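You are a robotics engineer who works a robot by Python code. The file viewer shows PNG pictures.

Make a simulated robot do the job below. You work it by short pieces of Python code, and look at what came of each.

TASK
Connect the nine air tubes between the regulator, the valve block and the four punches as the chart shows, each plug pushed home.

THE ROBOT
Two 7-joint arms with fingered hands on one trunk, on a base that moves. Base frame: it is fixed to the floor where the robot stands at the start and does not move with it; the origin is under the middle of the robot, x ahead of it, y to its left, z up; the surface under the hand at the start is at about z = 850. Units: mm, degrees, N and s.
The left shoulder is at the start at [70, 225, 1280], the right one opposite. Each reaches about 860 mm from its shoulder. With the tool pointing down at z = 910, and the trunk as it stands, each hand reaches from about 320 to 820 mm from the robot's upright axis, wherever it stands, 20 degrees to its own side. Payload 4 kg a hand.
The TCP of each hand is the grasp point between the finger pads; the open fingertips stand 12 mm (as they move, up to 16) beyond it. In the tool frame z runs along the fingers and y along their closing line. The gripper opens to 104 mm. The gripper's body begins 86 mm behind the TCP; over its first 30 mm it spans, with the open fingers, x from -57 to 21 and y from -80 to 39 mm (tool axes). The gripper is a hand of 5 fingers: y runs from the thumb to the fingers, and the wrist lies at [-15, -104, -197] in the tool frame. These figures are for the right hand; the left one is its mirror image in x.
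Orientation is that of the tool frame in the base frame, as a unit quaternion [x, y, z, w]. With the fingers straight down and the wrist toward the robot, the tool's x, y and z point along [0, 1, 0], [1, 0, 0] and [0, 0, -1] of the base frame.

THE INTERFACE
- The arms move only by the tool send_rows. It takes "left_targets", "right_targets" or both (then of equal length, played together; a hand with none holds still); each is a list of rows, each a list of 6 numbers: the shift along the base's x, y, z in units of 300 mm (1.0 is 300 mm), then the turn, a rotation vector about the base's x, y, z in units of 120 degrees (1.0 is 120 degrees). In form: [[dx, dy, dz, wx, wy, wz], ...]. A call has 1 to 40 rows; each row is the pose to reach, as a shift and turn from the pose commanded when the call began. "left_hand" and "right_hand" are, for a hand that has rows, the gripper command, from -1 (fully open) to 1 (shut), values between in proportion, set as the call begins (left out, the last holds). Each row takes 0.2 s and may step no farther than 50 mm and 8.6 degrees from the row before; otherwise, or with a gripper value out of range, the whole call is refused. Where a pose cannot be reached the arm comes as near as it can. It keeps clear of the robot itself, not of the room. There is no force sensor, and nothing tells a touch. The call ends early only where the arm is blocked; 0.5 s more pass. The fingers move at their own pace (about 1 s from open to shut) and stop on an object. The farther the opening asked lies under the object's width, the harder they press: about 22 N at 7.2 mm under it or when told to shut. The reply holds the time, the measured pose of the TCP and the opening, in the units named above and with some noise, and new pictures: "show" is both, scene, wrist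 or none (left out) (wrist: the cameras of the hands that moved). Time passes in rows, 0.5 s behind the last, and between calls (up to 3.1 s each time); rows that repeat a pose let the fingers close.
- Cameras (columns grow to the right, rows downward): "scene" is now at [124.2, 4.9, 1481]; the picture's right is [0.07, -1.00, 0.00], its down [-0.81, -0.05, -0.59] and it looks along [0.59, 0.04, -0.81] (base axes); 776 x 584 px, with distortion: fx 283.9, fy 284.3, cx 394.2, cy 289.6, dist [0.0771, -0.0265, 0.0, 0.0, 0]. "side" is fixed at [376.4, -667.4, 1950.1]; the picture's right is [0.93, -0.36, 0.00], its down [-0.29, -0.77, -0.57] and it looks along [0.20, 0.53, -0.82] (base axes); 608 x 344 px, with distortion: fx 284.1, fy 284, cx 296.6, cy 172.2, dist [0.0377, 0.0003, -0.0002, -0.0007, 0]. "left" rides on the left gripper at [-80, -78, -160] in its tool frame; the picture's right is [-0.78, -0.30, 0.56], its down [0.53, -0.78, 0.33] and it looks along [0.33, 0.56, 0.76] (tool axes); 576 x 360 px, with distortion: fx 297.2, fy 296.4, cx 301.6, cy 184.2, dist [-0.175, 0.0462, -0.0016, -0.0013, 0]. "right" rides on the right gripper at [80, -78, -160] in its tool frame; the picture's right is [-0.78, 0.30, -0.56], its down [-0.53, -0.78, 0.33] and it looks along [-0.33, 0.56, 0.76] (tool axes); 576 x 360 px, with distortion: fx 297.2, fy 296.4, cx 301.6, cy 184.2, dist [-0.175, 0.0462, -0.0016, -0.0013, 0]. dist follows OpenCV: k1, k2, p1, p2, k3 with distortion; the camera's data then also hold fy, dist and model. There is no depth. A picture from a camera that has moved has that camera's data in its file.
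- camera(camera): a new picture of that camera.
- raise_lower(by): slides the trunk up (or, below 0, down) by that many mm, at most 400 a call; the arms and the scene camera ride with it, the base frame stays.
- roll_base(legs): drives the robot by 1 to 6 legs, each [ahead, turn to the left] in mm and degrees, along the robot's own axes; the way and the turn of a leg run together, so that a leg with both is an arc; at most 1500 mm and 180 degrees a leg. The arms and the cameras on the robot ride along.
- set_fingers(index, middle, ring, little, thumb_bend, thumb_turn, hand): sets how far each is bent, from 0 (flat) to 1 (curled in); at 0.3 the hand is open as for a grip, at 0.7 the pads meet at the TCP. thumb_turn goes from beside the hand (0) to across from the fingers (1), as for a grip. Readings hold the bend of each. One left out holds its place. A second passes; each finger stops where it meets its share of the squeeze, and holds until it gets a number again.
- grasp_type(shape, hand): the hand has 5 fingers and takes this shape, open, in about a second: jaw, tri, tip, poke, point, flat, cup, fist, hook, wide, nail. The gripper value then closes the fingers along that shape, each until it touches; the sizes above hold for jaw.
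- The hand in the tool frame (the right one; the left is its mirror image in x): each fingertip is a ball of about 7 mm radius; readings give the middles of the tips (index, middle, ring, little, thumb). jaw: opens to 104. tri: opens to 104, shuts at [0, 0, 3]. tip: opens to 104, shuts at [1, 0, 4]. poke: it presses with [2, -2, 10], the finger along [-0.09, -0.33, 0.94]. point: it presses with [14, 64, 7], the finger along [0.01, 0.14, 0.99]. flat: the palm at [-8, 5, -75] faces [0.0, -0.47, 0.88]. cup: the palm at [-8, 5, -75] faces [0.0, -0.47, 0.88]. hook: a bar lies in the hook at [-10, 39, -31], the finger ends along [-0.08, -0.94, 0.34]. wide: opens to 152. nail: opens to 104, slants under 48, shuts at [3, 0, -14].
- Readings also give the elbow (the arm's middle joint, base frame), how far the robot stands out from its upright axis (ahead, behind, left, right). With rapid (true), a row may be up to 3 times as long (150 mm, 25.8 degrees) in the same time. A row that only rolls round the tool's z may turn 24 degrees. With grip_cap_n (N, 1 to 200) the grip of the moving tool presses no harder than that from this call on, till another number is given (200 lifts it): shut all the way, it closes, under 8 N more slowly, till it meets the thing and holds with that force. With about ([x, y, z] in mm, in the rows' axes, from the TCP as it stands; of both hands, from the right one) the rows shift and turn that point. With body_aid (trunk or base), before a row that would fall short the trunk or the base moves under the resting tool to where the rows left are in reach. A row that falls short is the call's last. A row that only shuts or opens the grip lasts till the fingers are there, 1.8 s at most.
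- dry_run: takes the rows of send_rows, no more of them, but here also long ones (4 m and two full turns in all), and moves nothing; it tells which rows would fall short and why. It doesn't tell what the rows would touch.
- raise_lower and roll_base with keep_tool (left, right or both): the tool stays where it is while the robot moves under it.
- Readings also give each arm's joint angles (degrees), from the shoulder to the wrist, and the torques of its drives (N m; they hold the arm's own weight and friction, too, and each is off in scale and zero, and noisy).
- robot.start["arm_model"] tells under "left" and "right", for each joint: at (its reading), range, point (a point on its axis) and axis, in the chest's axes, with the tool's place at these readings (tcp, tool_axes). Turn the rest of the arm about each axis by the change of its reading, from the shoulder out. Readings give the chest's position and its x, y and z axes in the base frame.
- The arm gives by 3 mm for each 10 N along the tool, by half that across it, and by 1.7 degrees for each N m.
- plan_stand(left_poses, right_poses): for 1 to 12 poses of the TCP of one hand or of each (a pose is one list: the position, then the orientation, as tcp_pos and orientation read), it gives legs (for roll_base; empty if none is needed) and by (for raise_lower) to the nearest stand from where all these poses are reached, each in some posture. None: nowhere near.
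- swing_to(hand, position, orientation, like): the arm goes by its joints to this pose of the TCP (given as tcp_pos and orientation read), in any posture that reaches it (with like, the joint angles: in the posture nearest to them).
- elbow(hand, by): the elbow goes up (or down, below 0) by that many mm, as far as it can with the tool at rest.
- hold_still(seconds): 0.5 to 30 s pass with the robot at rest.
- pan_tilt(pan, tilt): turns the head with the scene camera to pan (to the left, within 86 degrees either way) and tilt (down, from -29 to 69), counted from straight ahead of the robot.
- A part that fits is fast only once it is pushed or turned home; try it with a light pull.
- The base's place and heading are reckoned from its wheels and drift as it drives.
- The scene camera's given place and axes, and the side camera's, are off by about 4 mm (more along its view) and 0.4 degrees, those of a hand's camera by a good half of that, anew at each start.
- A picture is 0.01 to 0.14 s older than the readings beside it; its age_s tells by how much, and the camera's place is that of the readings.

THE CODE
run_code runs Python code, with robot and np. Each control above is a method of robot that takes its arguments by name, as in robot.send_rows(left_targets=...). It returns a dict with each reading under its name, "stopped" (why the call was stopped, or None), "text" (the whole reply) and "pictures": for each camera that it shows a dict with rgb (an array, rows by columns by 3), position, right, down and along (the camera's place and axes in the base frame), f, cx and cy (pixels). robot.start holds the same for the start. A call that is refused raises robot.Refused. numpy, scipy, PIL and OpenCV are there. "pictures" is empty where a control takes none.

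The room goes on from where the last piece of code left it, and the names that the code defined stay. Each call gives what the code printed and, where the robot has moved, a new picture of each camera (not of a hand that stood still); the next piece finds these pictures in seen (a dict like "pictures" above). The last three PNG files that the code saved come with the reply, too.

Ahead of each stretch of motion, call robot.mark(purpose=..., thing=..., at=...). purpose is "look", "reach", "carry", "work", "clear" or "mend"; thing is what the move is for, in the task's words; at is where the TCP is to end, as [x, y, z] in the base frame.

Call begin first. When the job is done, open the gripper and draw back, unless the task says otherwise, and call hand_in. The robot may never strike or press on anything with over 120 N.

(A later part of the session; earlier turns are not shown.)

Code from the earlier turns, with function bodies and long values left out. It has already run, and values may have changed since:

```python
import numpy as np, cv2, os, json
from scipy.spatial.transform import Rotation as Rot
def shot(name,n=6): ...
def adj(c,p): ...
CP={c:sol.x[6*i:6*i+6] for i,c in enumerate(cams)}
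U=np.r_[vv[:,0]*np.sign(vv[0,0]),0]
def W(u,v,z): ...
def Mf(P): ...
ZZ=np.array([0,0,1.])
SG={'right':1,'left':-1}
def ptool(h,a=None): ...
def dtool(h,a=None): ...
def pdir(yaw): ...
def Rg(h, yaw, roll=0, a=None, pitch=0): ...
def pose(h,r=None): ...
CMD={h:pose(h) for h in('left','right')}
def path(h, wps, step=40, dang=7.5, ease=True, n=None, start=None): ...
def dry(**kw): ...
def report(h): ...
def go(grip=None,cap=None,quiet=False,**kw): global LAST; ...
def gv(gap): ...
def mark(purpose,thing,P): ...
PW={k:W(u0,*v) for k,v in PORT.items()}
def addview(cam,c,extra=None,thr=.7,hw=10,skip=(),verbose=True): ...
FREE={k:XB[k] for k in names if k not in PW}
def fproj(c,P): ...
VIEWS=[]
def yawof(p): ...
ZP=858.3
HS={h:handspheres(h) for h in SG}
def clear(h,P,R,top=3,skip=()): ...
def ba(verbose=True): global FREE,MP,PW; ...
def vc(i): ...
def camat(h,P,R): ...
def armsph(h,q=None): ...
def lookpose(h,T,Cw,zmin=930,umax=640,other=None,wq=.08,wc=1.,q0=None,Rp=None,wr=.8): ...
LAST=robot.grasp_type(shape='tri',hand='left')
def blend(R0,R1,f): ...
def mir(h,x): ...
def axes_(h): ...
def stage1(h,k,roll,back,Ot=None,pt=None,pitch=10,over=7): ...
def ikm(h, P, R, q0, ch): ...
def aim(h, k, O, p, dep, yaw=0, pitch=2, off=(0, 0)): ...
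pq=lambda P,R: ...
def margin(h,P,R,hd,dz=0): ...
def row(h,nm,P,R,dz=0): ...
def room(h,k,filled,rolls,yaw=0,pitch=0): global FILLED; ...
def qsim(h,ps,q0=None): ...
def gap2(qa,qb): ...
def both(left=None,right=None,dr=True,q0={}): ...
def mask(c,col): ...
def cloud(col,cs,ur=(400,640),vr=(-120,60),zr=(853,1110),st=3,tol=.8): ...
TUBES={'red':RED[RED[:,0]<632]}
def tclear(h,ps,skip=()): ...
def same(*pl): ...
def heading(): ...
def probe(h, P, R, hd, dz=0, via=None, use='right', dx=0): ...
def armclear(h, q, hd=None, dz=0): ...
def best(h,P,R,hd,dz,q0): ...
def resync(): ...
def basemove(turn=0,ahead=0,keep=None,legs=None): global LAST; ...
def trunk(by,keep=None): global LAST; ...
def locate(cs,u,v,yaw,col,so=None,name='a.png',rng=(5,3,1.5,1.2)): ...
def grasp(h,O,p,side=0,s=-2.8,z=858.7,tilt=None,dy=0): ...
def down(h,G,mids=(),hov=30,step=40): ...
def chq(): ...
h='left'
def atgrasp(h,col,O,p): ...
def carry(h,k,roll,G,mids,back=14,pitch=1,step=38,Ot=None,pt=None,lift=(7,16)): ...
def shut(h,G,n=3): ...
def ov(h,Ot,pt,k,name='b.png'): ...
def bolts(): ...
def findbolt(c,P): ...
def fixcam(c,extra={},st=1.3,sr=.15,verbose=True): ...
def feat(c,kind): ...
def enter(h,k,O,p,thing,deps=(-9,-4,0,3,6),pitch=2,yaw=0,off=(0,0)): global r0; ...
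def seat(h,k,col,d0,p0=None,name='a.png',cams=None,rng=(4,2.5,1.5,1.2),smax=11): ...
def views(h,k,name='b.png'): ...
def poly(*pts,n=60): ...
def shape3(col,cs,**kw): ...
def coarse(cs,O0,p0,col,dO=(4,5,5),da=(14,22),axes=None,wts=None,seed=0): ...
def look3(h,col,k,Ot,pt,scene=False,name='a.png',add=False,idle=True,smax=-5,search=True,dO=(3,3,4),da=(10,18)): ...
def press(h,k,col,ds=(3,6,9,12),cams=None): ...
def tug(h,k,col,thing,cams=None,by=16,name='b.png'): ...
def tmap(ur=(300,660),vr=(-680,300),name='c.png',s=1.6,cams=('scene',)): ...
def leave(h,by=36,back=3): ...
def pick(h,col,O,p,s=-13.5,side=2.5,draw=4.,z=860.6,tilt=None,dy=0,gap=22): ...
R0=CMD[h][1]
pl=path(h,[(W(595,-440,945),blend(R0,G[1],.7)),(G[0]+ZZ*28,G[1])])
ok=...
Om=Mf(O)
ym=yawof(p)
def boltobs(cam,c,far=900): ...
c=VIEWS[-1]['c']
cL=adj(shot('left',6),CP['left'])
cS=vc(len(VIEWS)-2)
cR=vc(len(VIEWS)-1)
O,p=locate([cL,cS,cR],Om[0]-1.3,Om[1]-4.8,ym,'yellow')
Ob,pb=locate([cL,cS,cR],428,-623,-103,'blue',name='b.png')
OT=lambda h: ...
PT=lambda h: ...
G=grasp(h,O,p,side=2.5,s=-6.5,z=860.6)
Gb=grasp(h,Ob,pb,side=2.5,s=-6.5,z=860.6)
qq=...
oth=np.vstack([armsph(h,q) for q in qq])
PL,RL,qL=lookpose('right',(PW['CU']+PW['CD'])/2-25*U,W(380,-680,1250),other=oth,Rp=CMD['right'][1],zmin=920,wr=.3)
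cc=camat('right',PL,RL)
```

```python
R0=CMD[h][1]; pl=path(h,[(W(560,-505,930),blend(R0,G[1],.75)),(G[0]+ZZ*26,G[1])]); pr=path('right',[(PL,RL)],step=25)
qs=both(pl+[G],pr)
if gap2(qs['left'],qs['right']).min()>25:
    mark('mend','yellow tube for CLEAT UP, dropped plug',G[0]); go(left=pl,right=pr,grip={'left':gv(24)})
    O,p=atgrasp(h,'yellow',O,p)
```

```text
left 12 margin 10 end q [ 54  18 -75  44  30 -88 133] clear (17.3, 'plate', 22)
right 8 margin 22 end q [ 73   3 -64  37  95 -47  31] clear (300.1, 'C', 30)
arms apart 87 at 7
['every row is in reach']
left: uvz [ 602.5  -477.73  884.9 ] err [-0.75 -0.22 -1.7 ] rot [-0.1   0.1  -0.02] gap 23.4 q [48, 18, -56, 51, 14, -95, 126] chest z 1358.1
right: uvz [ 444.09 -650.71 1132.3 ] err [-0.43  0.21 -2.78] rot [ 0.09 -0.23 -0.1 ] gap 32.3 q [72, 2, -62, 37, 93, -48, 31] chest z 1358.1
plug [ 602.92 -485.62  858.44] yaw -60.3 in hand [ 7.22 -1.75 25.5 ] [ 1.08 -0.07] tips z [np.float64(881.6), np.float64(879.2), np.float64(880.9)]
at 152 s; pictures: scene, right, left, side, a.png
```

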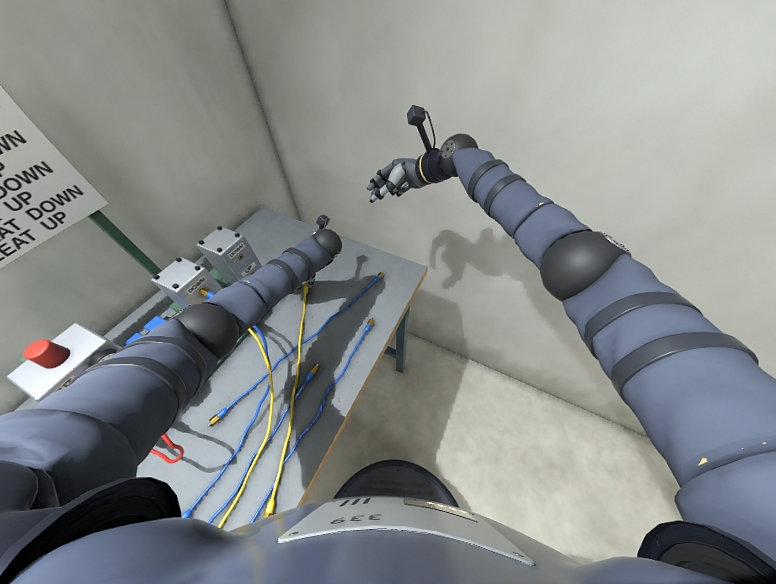

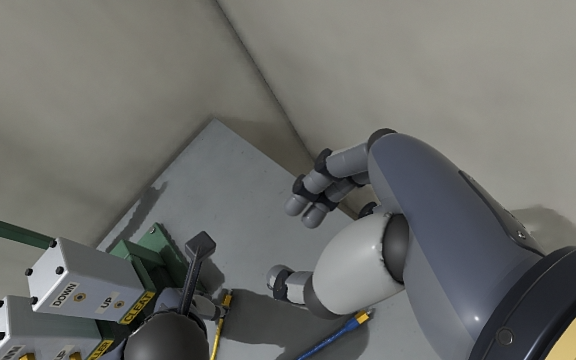

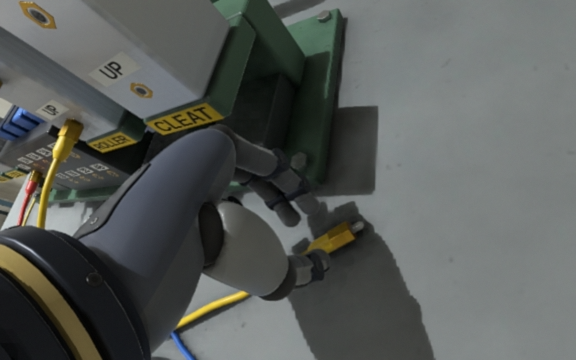

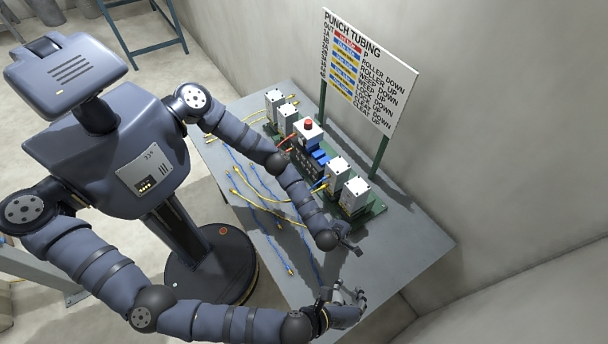

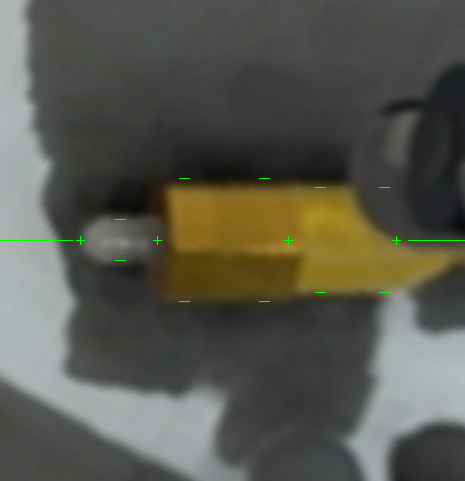

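```python
G2,Ot,pt=pick(h,'yellow',O,p,s=-5.5,side=3,draw=4.5,z=860.0,gap=23)
```

```text
left: uvz [ 601.8 -478.1  861.4] err [-0.59  0.67  1.4 ] rot [-0.01 -0.08  0.02] gap 23.6 q [48, 15, -56, 43, 13, -91, 127] chest z 1358.3
left: uvz [ 598.82 -480.52  863.  ] err [0.34 0.47 3.08] rot [-0.1  -0.02  0.02] gap 9.5 q [50, 15, -59, 43, 15, -90, 128] chest z 1358.6
[0.67, 0.67, 0.95, 0.96, 0.67, 1.0] [[-8.7, 11.3, 3.1], [8.1, 11.1, 4.0], [25.6, -6.8, -55.2], [37.2, -8.2, -62.0], [-0.4, -15.2, 3.6]]
plug [ 599.74 -486.95  857.69] yaw -67.6 pitch 0.1 x [ 1.76 -0.52 -0.01 -7.38 -0.06 -0.02] sd [0.19 0.24 0.49 0.69 0.9 ] n [30] cost 23.6
left in hand (p,y,d): joint [ 6.26 -0.52  3.49] dir deg [-7.32 -0.06] | index [ 8.98 11.3   2.17] middle [-7.64 11.1   4.82] thumb [  0.77 -15.2    3.54]
at 154 s; pictures: scene, left, side, a.png
```

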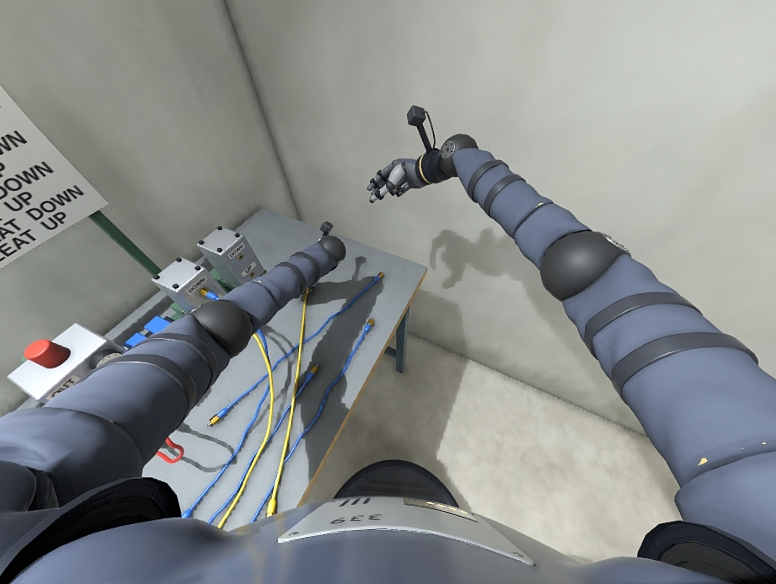

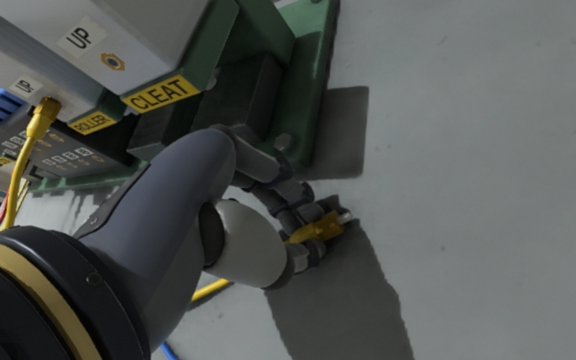

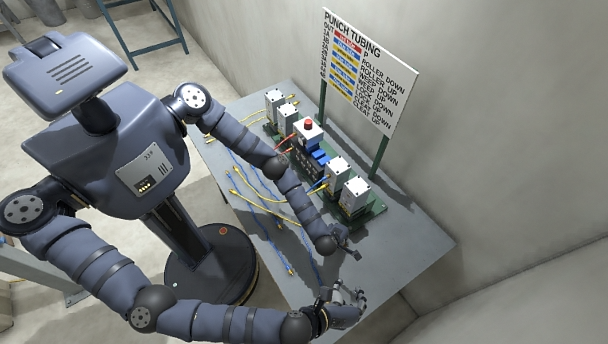

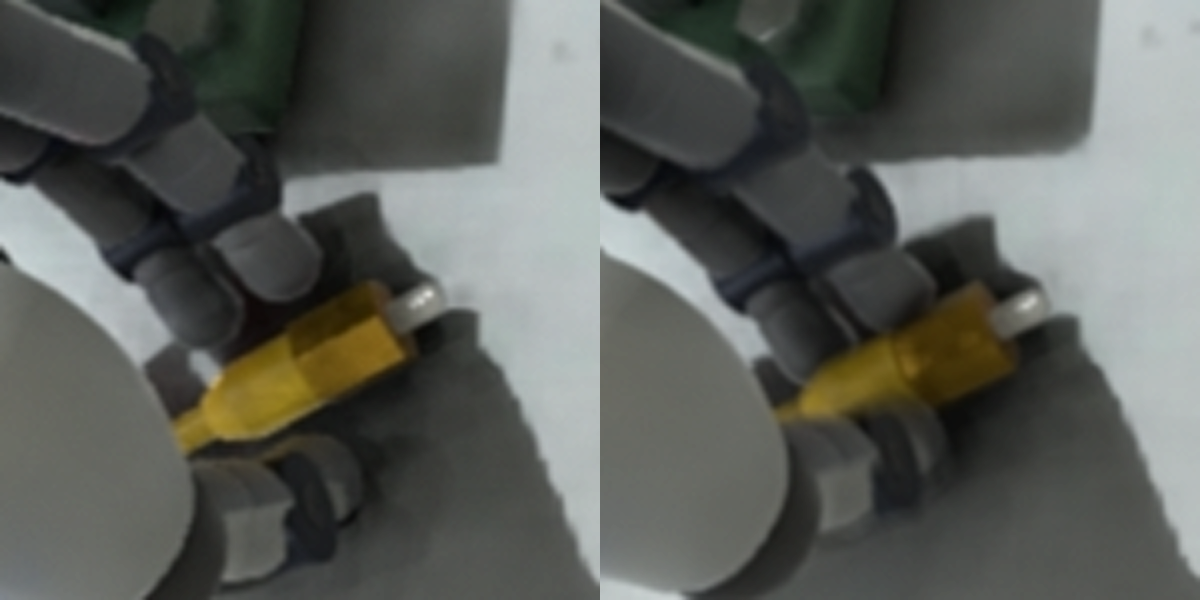

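```python
G3=(G2[0]-3*G2[1][:,1],G2[1]); PT=lambda h:np.array([np.cos(.07),-np.sin(.07),0])@axes_(h)
ps=[G3]+carry(h,'CU',54,G3,[(585,-470,915,-50,15,0),(590,-425,970,-18,42,0)],pt=PT(h),back=15,pitch=2); qs=both(ps); print(tclear(h,ps))
mark('carry','yellow tube, plug to CLEAT UP',ps[-1][0]); go(left=ps); print(LAST['left_fingertips'])
Ot,pt,O,p=look3(h,'yellow','CU',OT(h),PT(h),add=True)
```

```text
left 16 margin 10 end q [  15   12   13  102   15 -103  156] clear (11.8, 'plugRD', 13)
arms apart 109 at 2
['every row is in reach']
{'red': (223, 15), 'y3': (32, 15), 'bb': (12, 15)}
left: uvz [ 619.6  -393.96  987.7 ] err [-0.56  0.86  0.7 ] rot [-0.03  0.15 -0.05] gap 8.0 q [13, 29, -1, 102, 32, -96, 172] chest z 1357.6
[[-6.6, 11.1, 4.2], [9.6, 11.2, 3.4], [24.9, -4.9, -66.6], [36.9, -4.7, -70.7], [0.8, -10.9, 2.4]]
tip-port [-13.64  -1.11   0.76] yaw -1.0 pitch 6.2 | in hand [ 6.32 -0.51  3.67] [-8.19 -1.65] | shifts [0.4, 0.2, 0.0] bolts 1 [-0.68  1.1  -1.25] ports [2, 3]
at 158 s; pictures: scene, left, side, a.png
```

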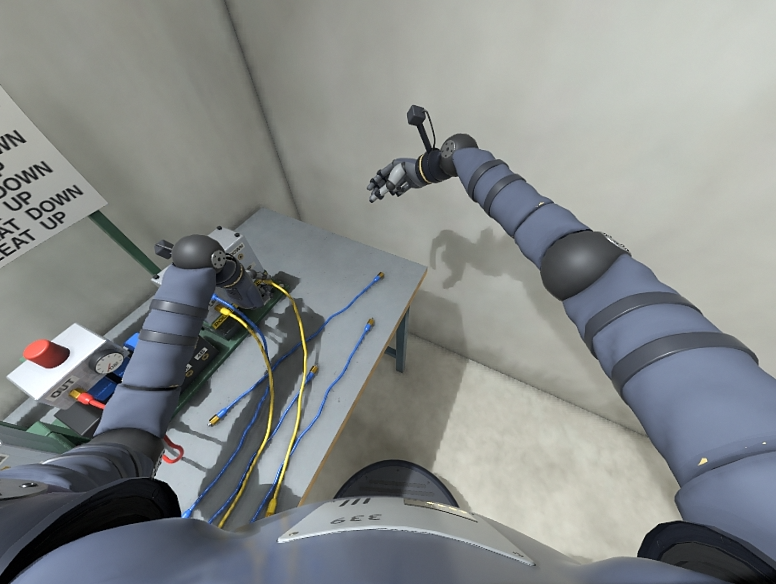

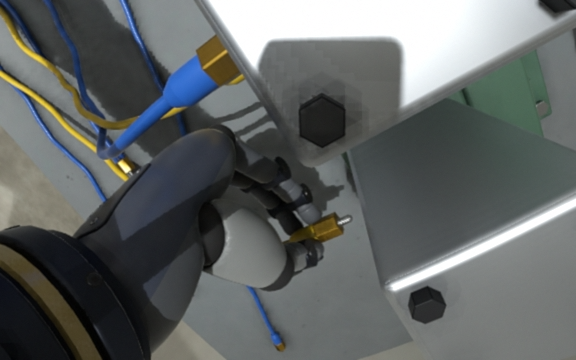

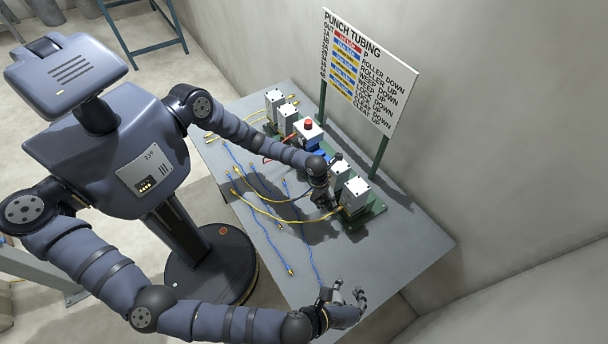

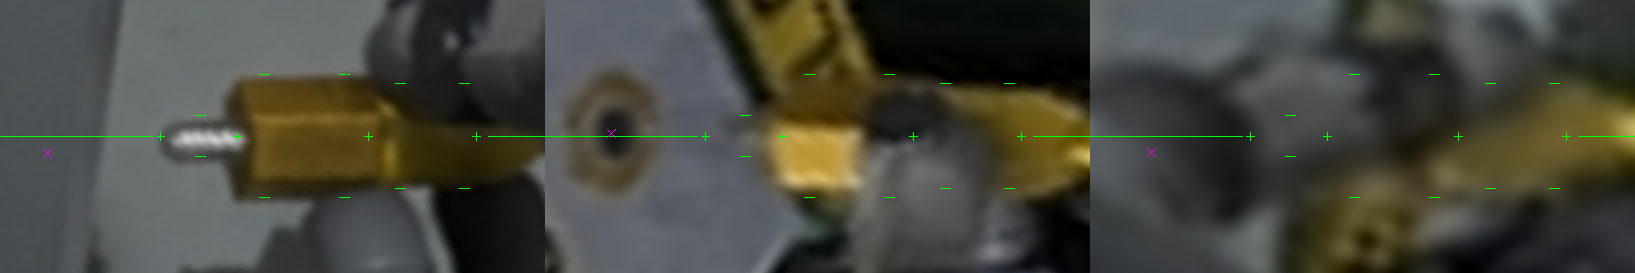

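```python
print(clear(h,*aim(h,'CU',O,p,13,0,4),top=4),dry(left=[aim(h,'CU',O,p,22,0,4)]).split('\n')[0])
enter(h,'CU',O,p,'yellow tube, plug into CLEAT UP',deps=(-8,-3,1,4.5,8),pitch=4,off=(-.2,0)); d,O,p=seat(h,'CU','yellow',4); views(h,'CU')
```

```text
[(3.8, 'plugRD', 13), (3.9, 'C', 32), (9.3, 'R', 16), (18.5, 'plugRU', 17)] every row is in reach
left: uvz [ 639.9  -391.51  987.5 ] err [-3.36  0.65 -0.01] rot [-0.31 -0.01 -0.25] gap 7.7 q [15, 24, 6, 98, 29, -99, 165] chest z 1356.8
F [2.58 2.53 2.01] [[-6.6, 11.1, 4.2], [9.6, 11.2, 3.4], [24.9, -4.9, -66.6], [36.9, -4.7, -70.7], [1.4, -10.8, 3.3]]
depth 3.1 miss [-0.1 -0.1] yaw -1.0 pitch -0.2
at 159 s; pictures: scene, left, side, a.png, b.png
```

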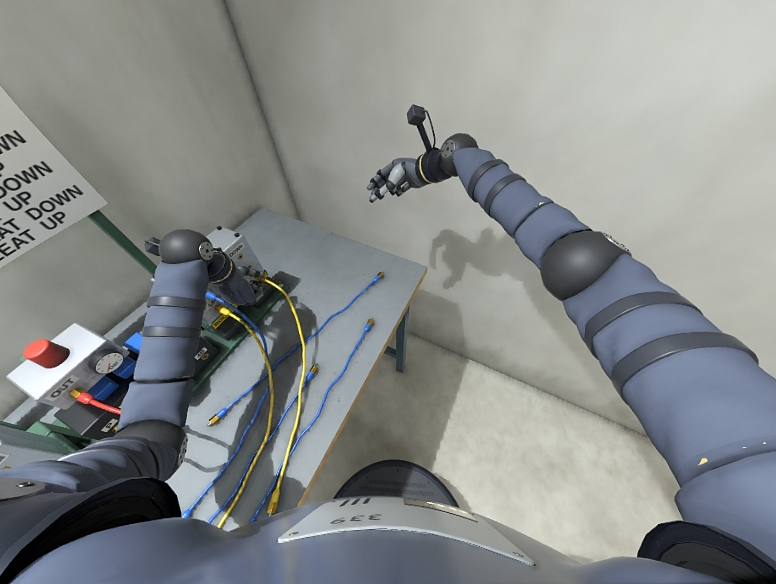

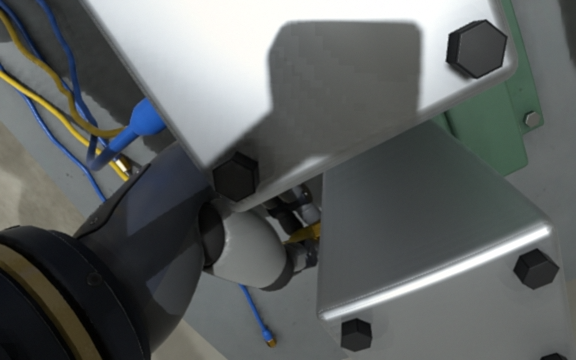

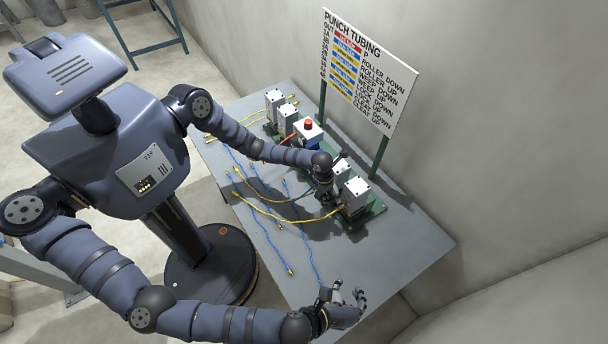

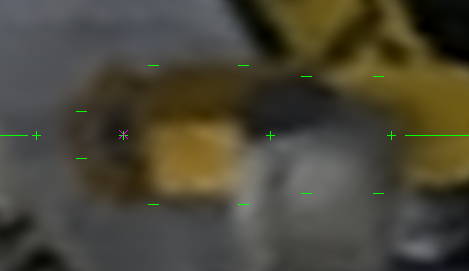

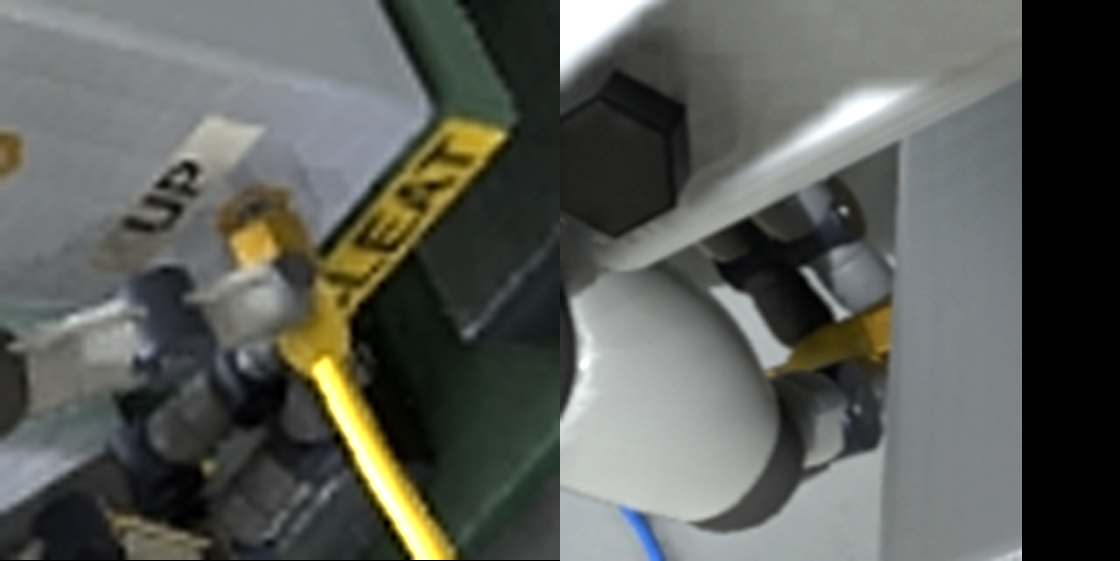

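```python
d,O,p=press(h,'CU','yellow',ds=(3.2,6.5,9.7,13)); views(h,'CU')
```

```text
left: uvz [ 649.55 -390.13  985.5 ] err [-6.63  2.15 -2.01] rot [-0.04  0.39 -0.45] gap 7.1 q [16, 25, 7, 96, 30, -98, 164] chest z 1357.0
F [10.76  8.37  2.41] [[-9.8, 8.5, 3.3], [9.0, 11.9, 3.2], [24.9, -4.9, -66.6], [36.9, -4.7, -70.7], [5.0, -10.8, 2.8]]
depth 8.5 miss [-0.1 -0.1] yaw -0.1 pitch -0.1
at 160 s; pictures: scene, left, side, a.png, b.png
```

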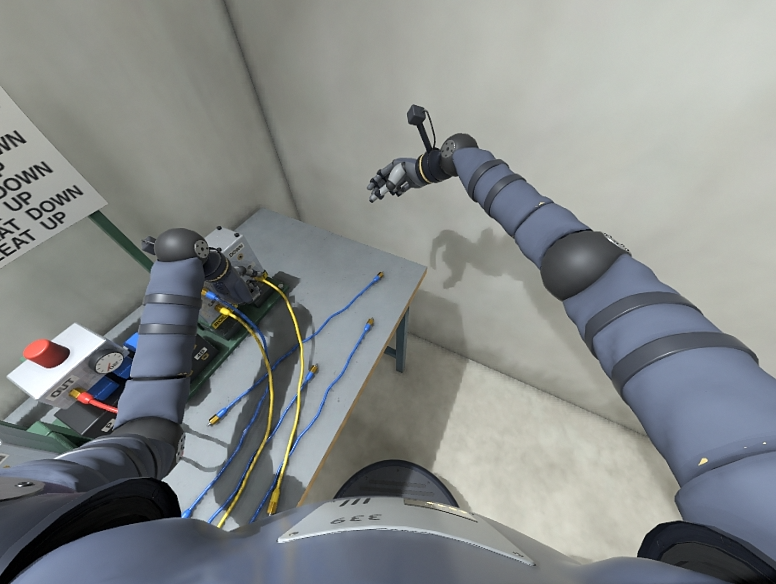

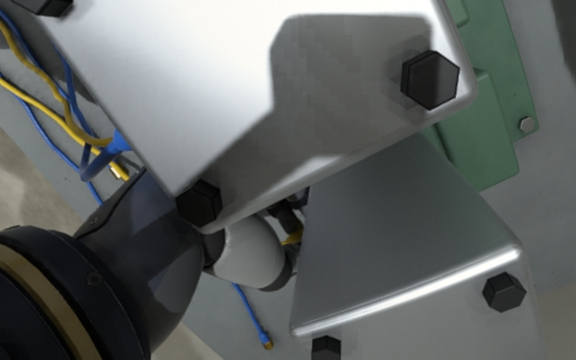

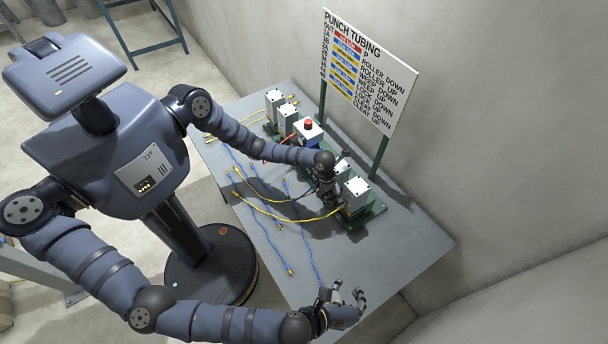

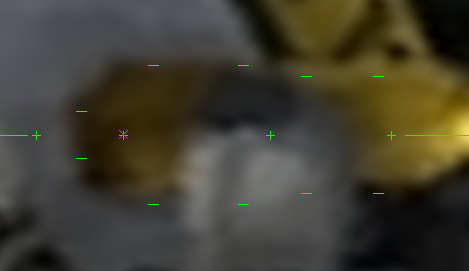

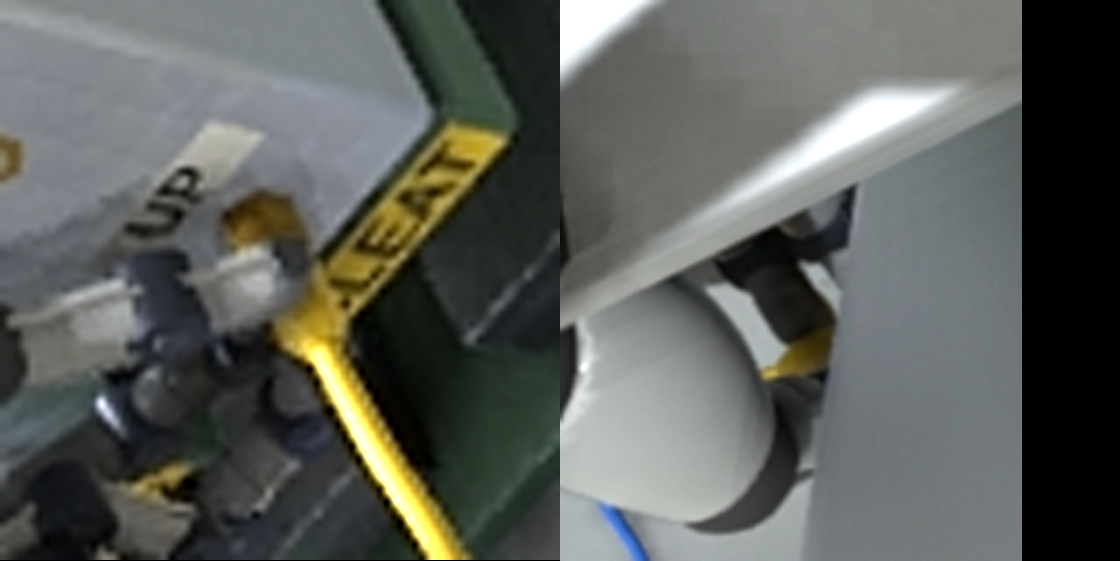

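```python
tug(h,'CU','yellow','yellow tube, light pull at CLEAT UP',by=16)
cS=tmap(ur=(300,680),vr=(-700,100),s=1.5); cR=adj(shot('right',6),CP['right']); O,p=locate([cS,cR],*Mf(Ob)[:2],yawof(pb),'blue')
TUBES['y4']=poly((630,-398,985),(580,-392,975),(530,-365,945),(485,-310,905),(445,-230,868),(400,-140,860))
G=grasp(h,O,p,side=3,s=-5.5,z=860); l0,w0=leave(h,by=28,back=8); R0=CMD[h][1]
pl=l0+path(h,[w0,(W(580,-410,1040),blend(R0,G[1],.25)),(W(480,-540,980),blend(R0,G[1],.8)),(G[0]+ZZ*28,G[1])]); qs=both(pl+[G]); print(tclear(h,pl[3:]),[clear(h,*q,top=1)[0][:2] for q in pl[:7]])
```

```text
left: uvz [ 642.05 -389.98  989.4 ] err [1.82 2.23 1.89] rot [-0.37 -0.26  0.03] gap 7.0 q [15, 24, 6, 99, 28, -99, 165] chest z 1358.0
F [-1.55 -3.78 -1.2 ]
depth 10.4 miss [-0.2 -0.1] yaw 0.7 pitch 0.4
plug [ 428.31 -616.18  858.33] yaw -103.6 pitch 0.2 x [-0.24 -1.28  0.03 -0.17  0.22  0.25  0.16] sd [0.21 0.12 0.27 0.72 0.93] n [33, 35] cost 17.0
left 20 margin 6 end q [ 59  -5 -87  27  28 -66 110] clear (-9.3, 'plugRD', 13)
arms apart 11 at 15
['every row is in reach']
{'red': (221, 0), 'y3': (53, 0), 'bb': (10, 0), 'y4': (32, 0)} [(-3.5, 'plugCU'), (-9.3, 'plugRD'), (-3.9, 'plugRD'), (7.6, 'plugRD'), (27.4, 'plugRD'), (44.2, 'plugCU'), (51.1, 'plugCU')]
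at 161 s; pictures: scene, left, side, b.png, c.png, a.png
```

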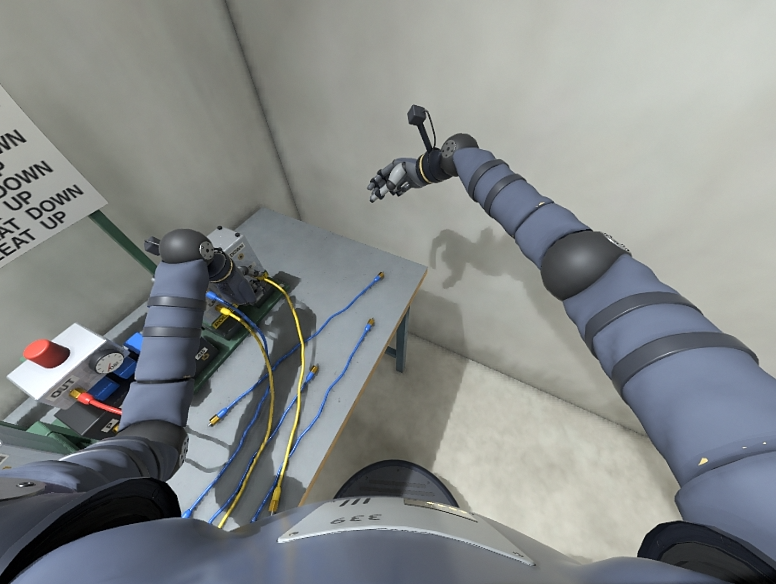

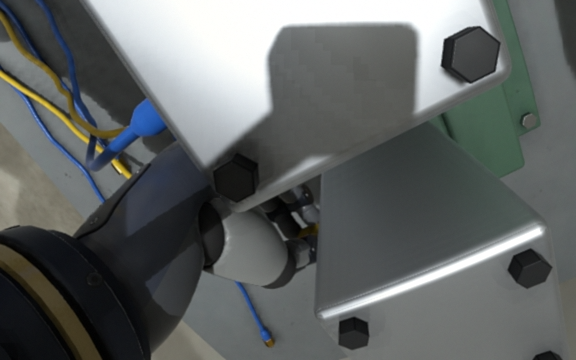

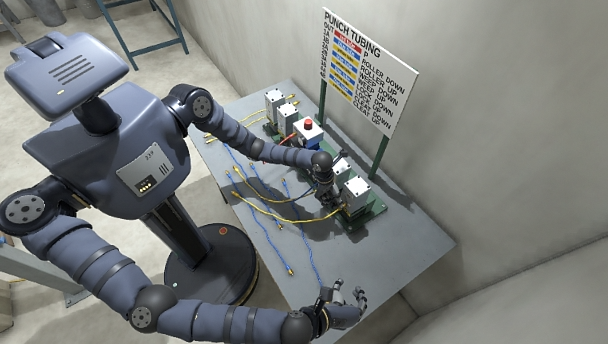

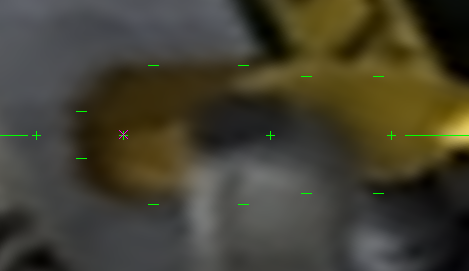

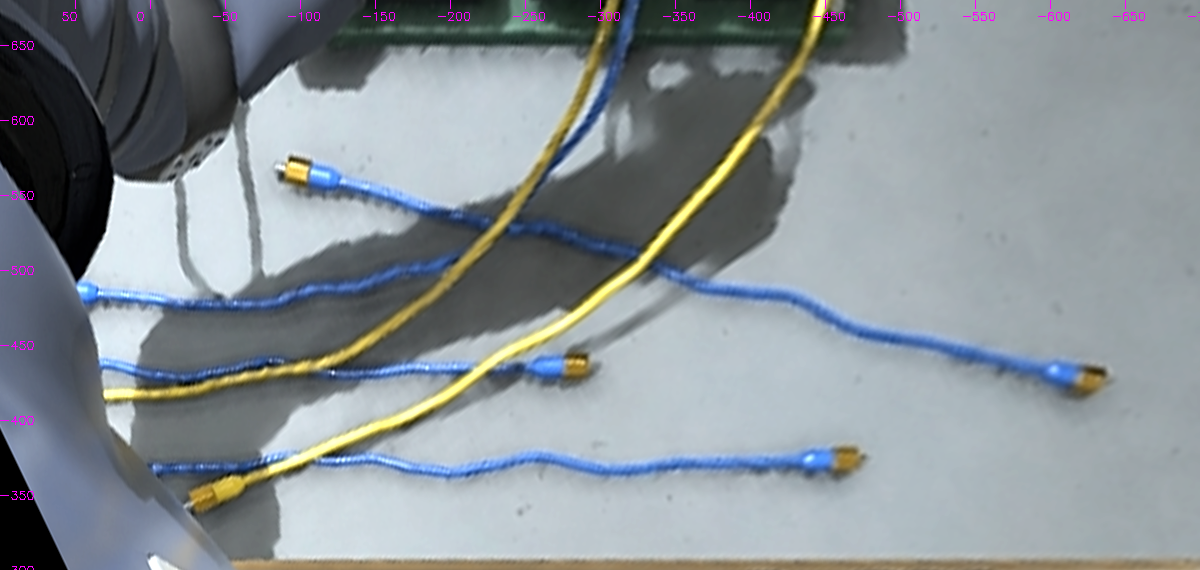

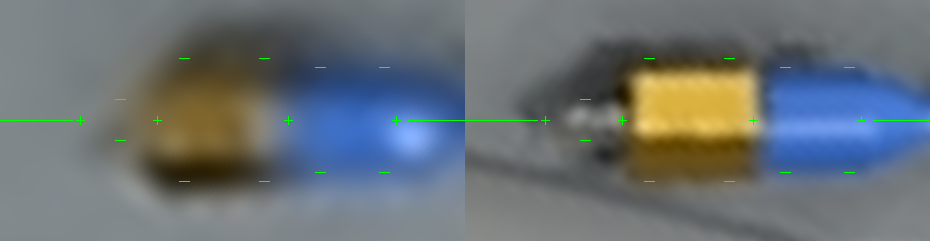

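```python
def opened(h,gap):
    S=HS[h].copy(); e=(gap-13)/2; S[[20,21],1]+=e*.45; S[[22,23],1]+=e*.75; S[[24,25],1]+=e; S[30,1]-=e; S[31,1]-=e*.75; S[32,1]-=e*.4; return S
def wayout(h,gap=24,dist=30,verbose=True):
    P0,R0=CMD[h]; keep=HS[h]; HS[h]=opened(h,gap); res=[]
    for ang in(-30,-15,0,15,30):
        for dr in(-16,-8,0,8):
            for back in(4,14,24):
                dv=Rot.from_rotvec(U*np.radians(ang*SG[h])).apply(-R0@dtool(h)); R1=Rot.from_rotvec(U*np.radians(dr*SG[h])).as_matrix()@R0; P1=P0+dv*dist-back*U
                ps=[(P0+(P1-P0)*f,blend(R0,R1,f)) for f in(.25,.5,.75,1)]; c=min(clear(h,*q,top=1)[0][0] for q in ps); t=min([v[0] for v in tclear(h,ps[1:]).values()])
                res.append((min(c,6)+.3*min(t,5)-.02*abs(ang)-.05*abs(dr)-.03*back,c,t,ang,dr,back,P1,R1))
    HS[h]=keep; b=max(res,key=lambda r:r[0])
    if verbose: print('way out: clear %.1f tubes %d ang %d roll %d back %d'%b[1:6])
    return [(P0-R0[:,2]*.5,R0)],b[6:]
l0,w0=wayout(h,gap=23)
pl=l0+path(h,[w0,(W(580,-415,1035),blend(R0,G[1],.25)),(W(490,-530,935),blend(R0,G[1],.75)),(G[0]+ZZ*26,G[1])]); qs=both(pl+[G]); print(tclear(h,pl[3:]),[clear(h,*q,top=1)[0][:2] for q in pl[:7]])
midsb=[(450,-580,905,-85,15,0),(520,-490,985,-45,42,0),(580,-425,1040,-14,60,0)]
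ps=carry(h,'CD',66,G,midsb,pt=PT(h),back=15,pitch=2); q2=both(ps,dr=False,q0={'left':qs['left'][-1]}); print(tclear(h,ps))
```

```text
way out: clear 3.1 tubes 9 ang -15 roll -16 back 24
left 21 margin -6 end q [ 57  -5 -81  27  22 -67 109] clear (-3.5, 'plugCU', 25)
arms apart 22 at 15
['every row is in reach']
{'red': (228, 0), 'y3': (46, 0), 'bb': (12, 0), 'y4': (29, 0)} [(-3.5, 'plugCU'), (2.4, 'plugCU'), (3.9, 'plugRD'), (9.6, 'plugRD'), (17.8, 'plugRD'), (31.3, 'plugCU'), (39.3, 'plugCU')]
left 21 margin 12 end q [  13   13   18  112   24 -102  156] clear (8.9, 'plugRD', 16)
arms apart 3 at 6
{'red': (209, 20), 'y3': (69, 20), 'bb': (16, 20), 'y4': (38, 15)}
at 161 s; pictures: scene, side
```

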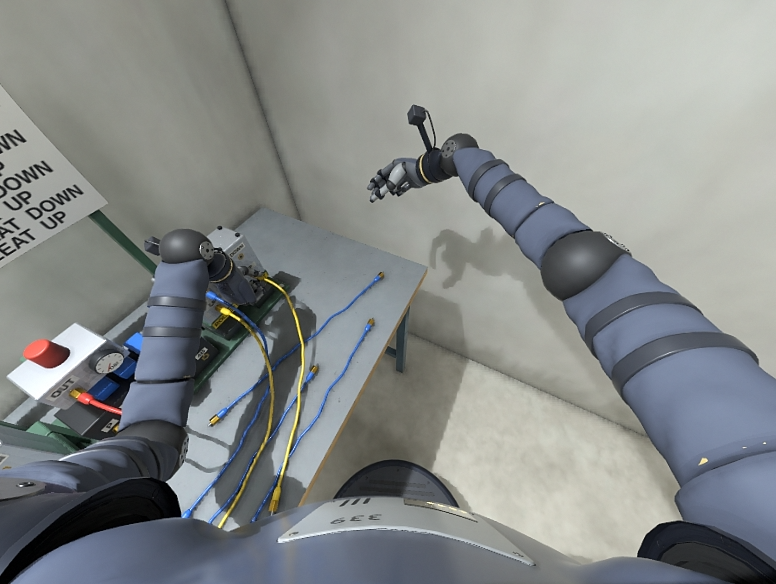

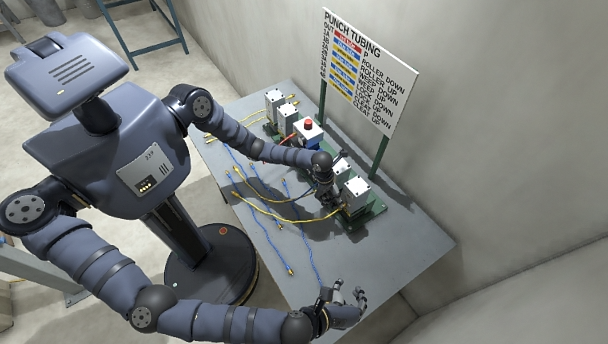

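```python
midsb=[(448,-597,915,-88,14,0),(515,-540,995,-50,40,0),(578,-450,1042,-16,60,0)]
ps=carry(h,'CD',66,G,midsb,pt=PT(h),back=15,pitch=2)
ql=qsim(h,pl+[G]+ps)[0]; oth=np.vstack([armsph(h,q)[:11] for q in ql[10::2]])
PL,RL,qL=lookpose('right',PW['CD']-25*U,W(340,-690,1330),other=oth,Rp=CMD['right'][1],zmin=920,wr=.5,wc=.4)
cc=camat('right',PL,RL); print({k:fproj(cc,PW[k][None])[0].round() for k in('CU','CD')})
pr=path('right',[(PL,RL)],step=20); qs=both(pl+[G],pr); print(gap2(ql,[qs['right'][-1]]).min(), dry(left=[pl[3],pl[9],pl[-1],G]+ps).split('\n')[0])
```

```text
look q [ 78.   1. -56.  25.  99. -56.  17.] tcp [ 423.72 -678.46 1187.1 ] cam [ 325.26 -683.15 1356.09] px [[108.82 301.87]] z [ 0.61  0.55 -0.58] y [ 0.57 -0.8  -0.16] pen [0.   0.   1.52 0.  ] turn 5.375675195067365
{'CU': array([137., 298.]), 'CD': array([106., 289.])}
left 21 margin -6 end q [ 57  -5 -81  27  22 -67 109] clear (-3.5, 'plugCU', 25)
right 5 margin 20 end q [ 78   1 -56  25  99 -56  17] clear (306.0, 'C', 30)
arms apart 77 at 15
['every row is in reach']
41 every row is in reach
at 161 s; pictures: scene, side
```

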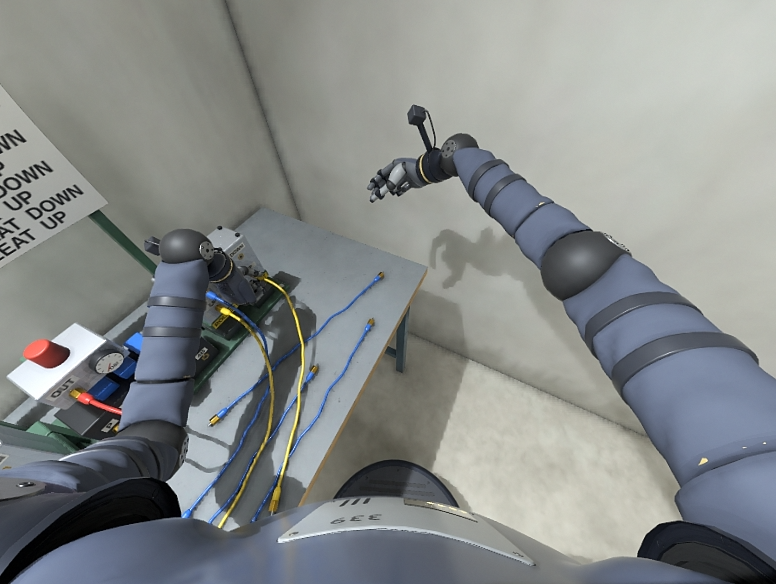

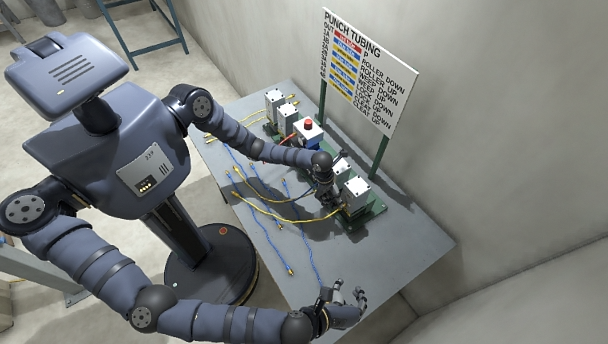

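```python
mark('reach','blue tube for CLEAT DOWN, right plug',G[0]); ok=go(left=pl,right=pr,grip={'left':gv(23)})
O,p=atgrasp(h,'blue',O,p)
if ok and np.linalg.norm(pose(h)[0]-CMD[h][0])<5: G2,Ot,pt=pick(h,'blue',O,p,s=-5.5,side=3,draw=5.5,z=860.3,gap=23)
```

```text
left: uvz [ 433.36 -611.15  888.1 ] err [ 0.74 -0.32  2.1 ] rot [0.1  0.01 0.14] gap 24.7 q [49, -5, -46, 38, -8, -75, 97] chest z 1358.2
right: uvz [ 424.12 -676.87 1188.3 ] err [0.4  1.58 1.2 ] rot [-0.3  -0.07  0.15] gap 32.3 q [78, 1, -56, 26, 99, -56, 17] chest z 1358.2
plug [ 428.54 -615.43  858.34] yaw -101.0 in hand [ 5.47 -2.5  26.88] [ 2.45 -0.31] tips z [np.float64(882.4), np.float64(882.1), np.float64(882.6)]
left: uvz [ 432.82 -610.32  862.1 ] err [ 0.21 -0.43  1.8 ] rot [-0.03 -0.09 -0.18] gap 25.4 q [52, -9, -53, 25, -4, -68, 103] chest z 1357.9
left: uvz [ 428.01 -608.88  861.6 ] err [ 0.8  -0.04  1.4 ] rot [-0.09  0.01 -0.18] gap 13.7 q [51, -9, -53, 26, -4, -70, 103] chest z 1358.0
[0.66, 0.67, 1.0, 1.0, 0.65, 1.0] [[-8.0, 13.0, 4.0], [8.9, 13.6, 3.1], [24.5, -5.9, -64.4], [36.2, -6.8, -69.4], [0.0, -10.4, 0.8]]
plug [ 427.7  -615.22  857.32] yaw -105.6 pitch -0.5 x [ 1.58  1.87  0.05 -4.34  0.41  0.11] sd [0.18 0.25 0.48 0.69 0.86] n [29] cost 15.1
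left in hand (p,y,d): joint [6.08 1.87 3.55] dir deg [-4.33  0.41] | index [ 8.37 13.    3.14] middle [-8.53 13.6   4.01] thumb [  0.08 -10.4    0.8 ]
at 169 s; pictures: scene, right, left, side, a.png
```

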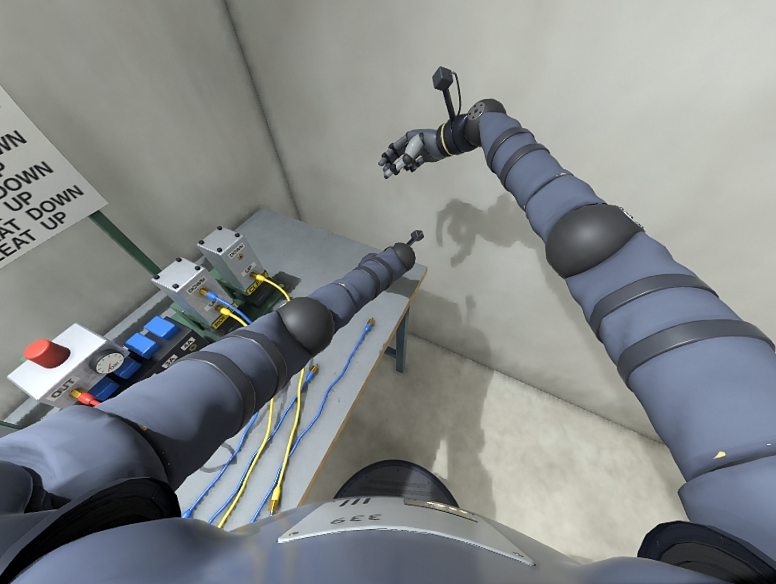

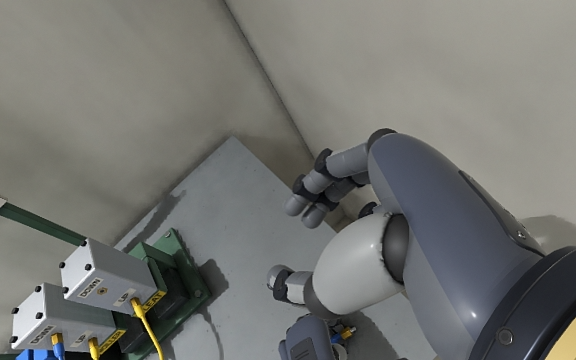

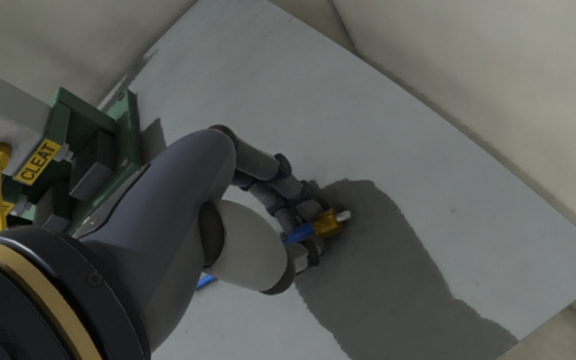

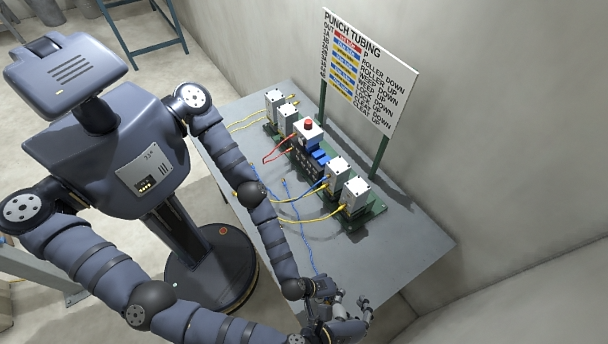

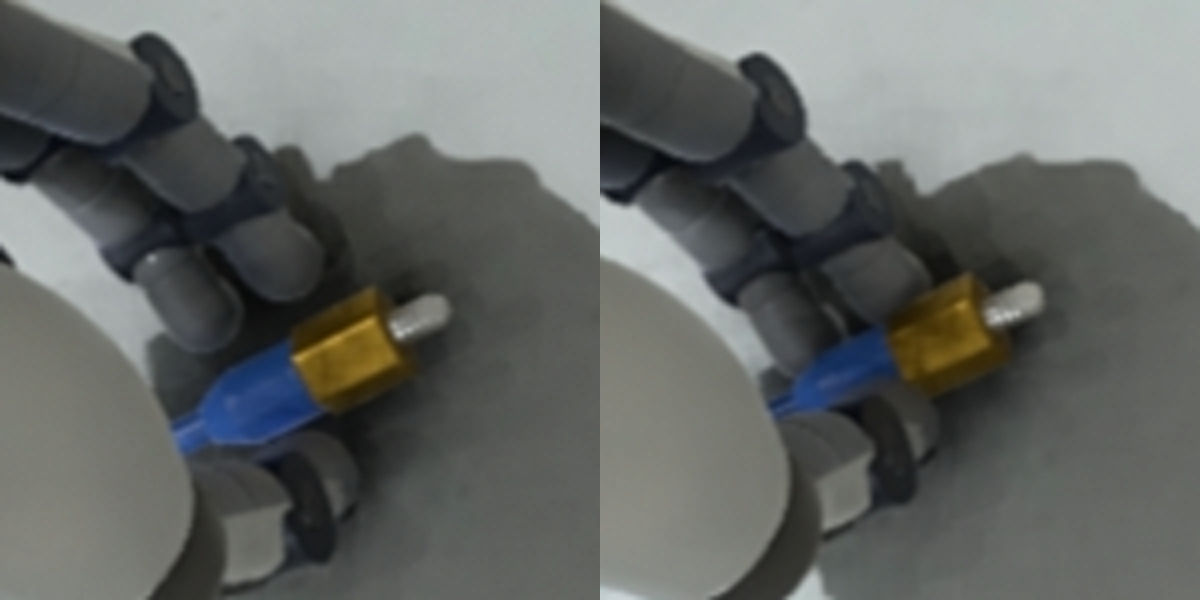

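```python
ps=carry(h,'CD',63,G2,midsb,pt=PT(h),back=15,pitch=2); t=dry(left=ps+[(ps[-1][0]+35*U,ps[-1][1])]).split('\n')[0]; print(t,clear(h,ps[-1][0]+28*U,ps[-1][1]))
if t.startswith('every'):
    mark('carry','blue tube, plug to CLEAT DOWN',ps[-1][0]); go(left=ps); print(LAST['left_fingertips'])
    Ot,pt,O,p=look3(h,'blue','CD',OT(h),PT(h),add=True)
```

```text
every row is in reach [(5.2, 'C', 24), (7.6, 'R', 16), (8.9, 'plugRD', 16)]
left: uvz [ 621.35 -390.36 1053.2 ] err [0.4  1.45 1.88] rot [-0.07  0.12  0.04] gap 11.4 q [14, 16, 15, 111, 25, -104, 160] chest z 1358.0
[[-8.0, 13.0, 4.0], [10.3, 10.8, 2.6], [26.0, -4.2, -66.0], [36.4, -4.7, -70.6], [-0.9, -10.3, 1.9]]
tip-port [-13.36   1.52  -1.87] yaw 2.5 pitch -2.4 | in hand [6.52 1.27 4.45] [ 0.84 -0.11] | shifts [0.1, 0.1, 0.0] bolts 4 [ 0.25  1.02 -1.37] ports [1, 1]
at 173 s; pictures: scene, left, side, a.png
```

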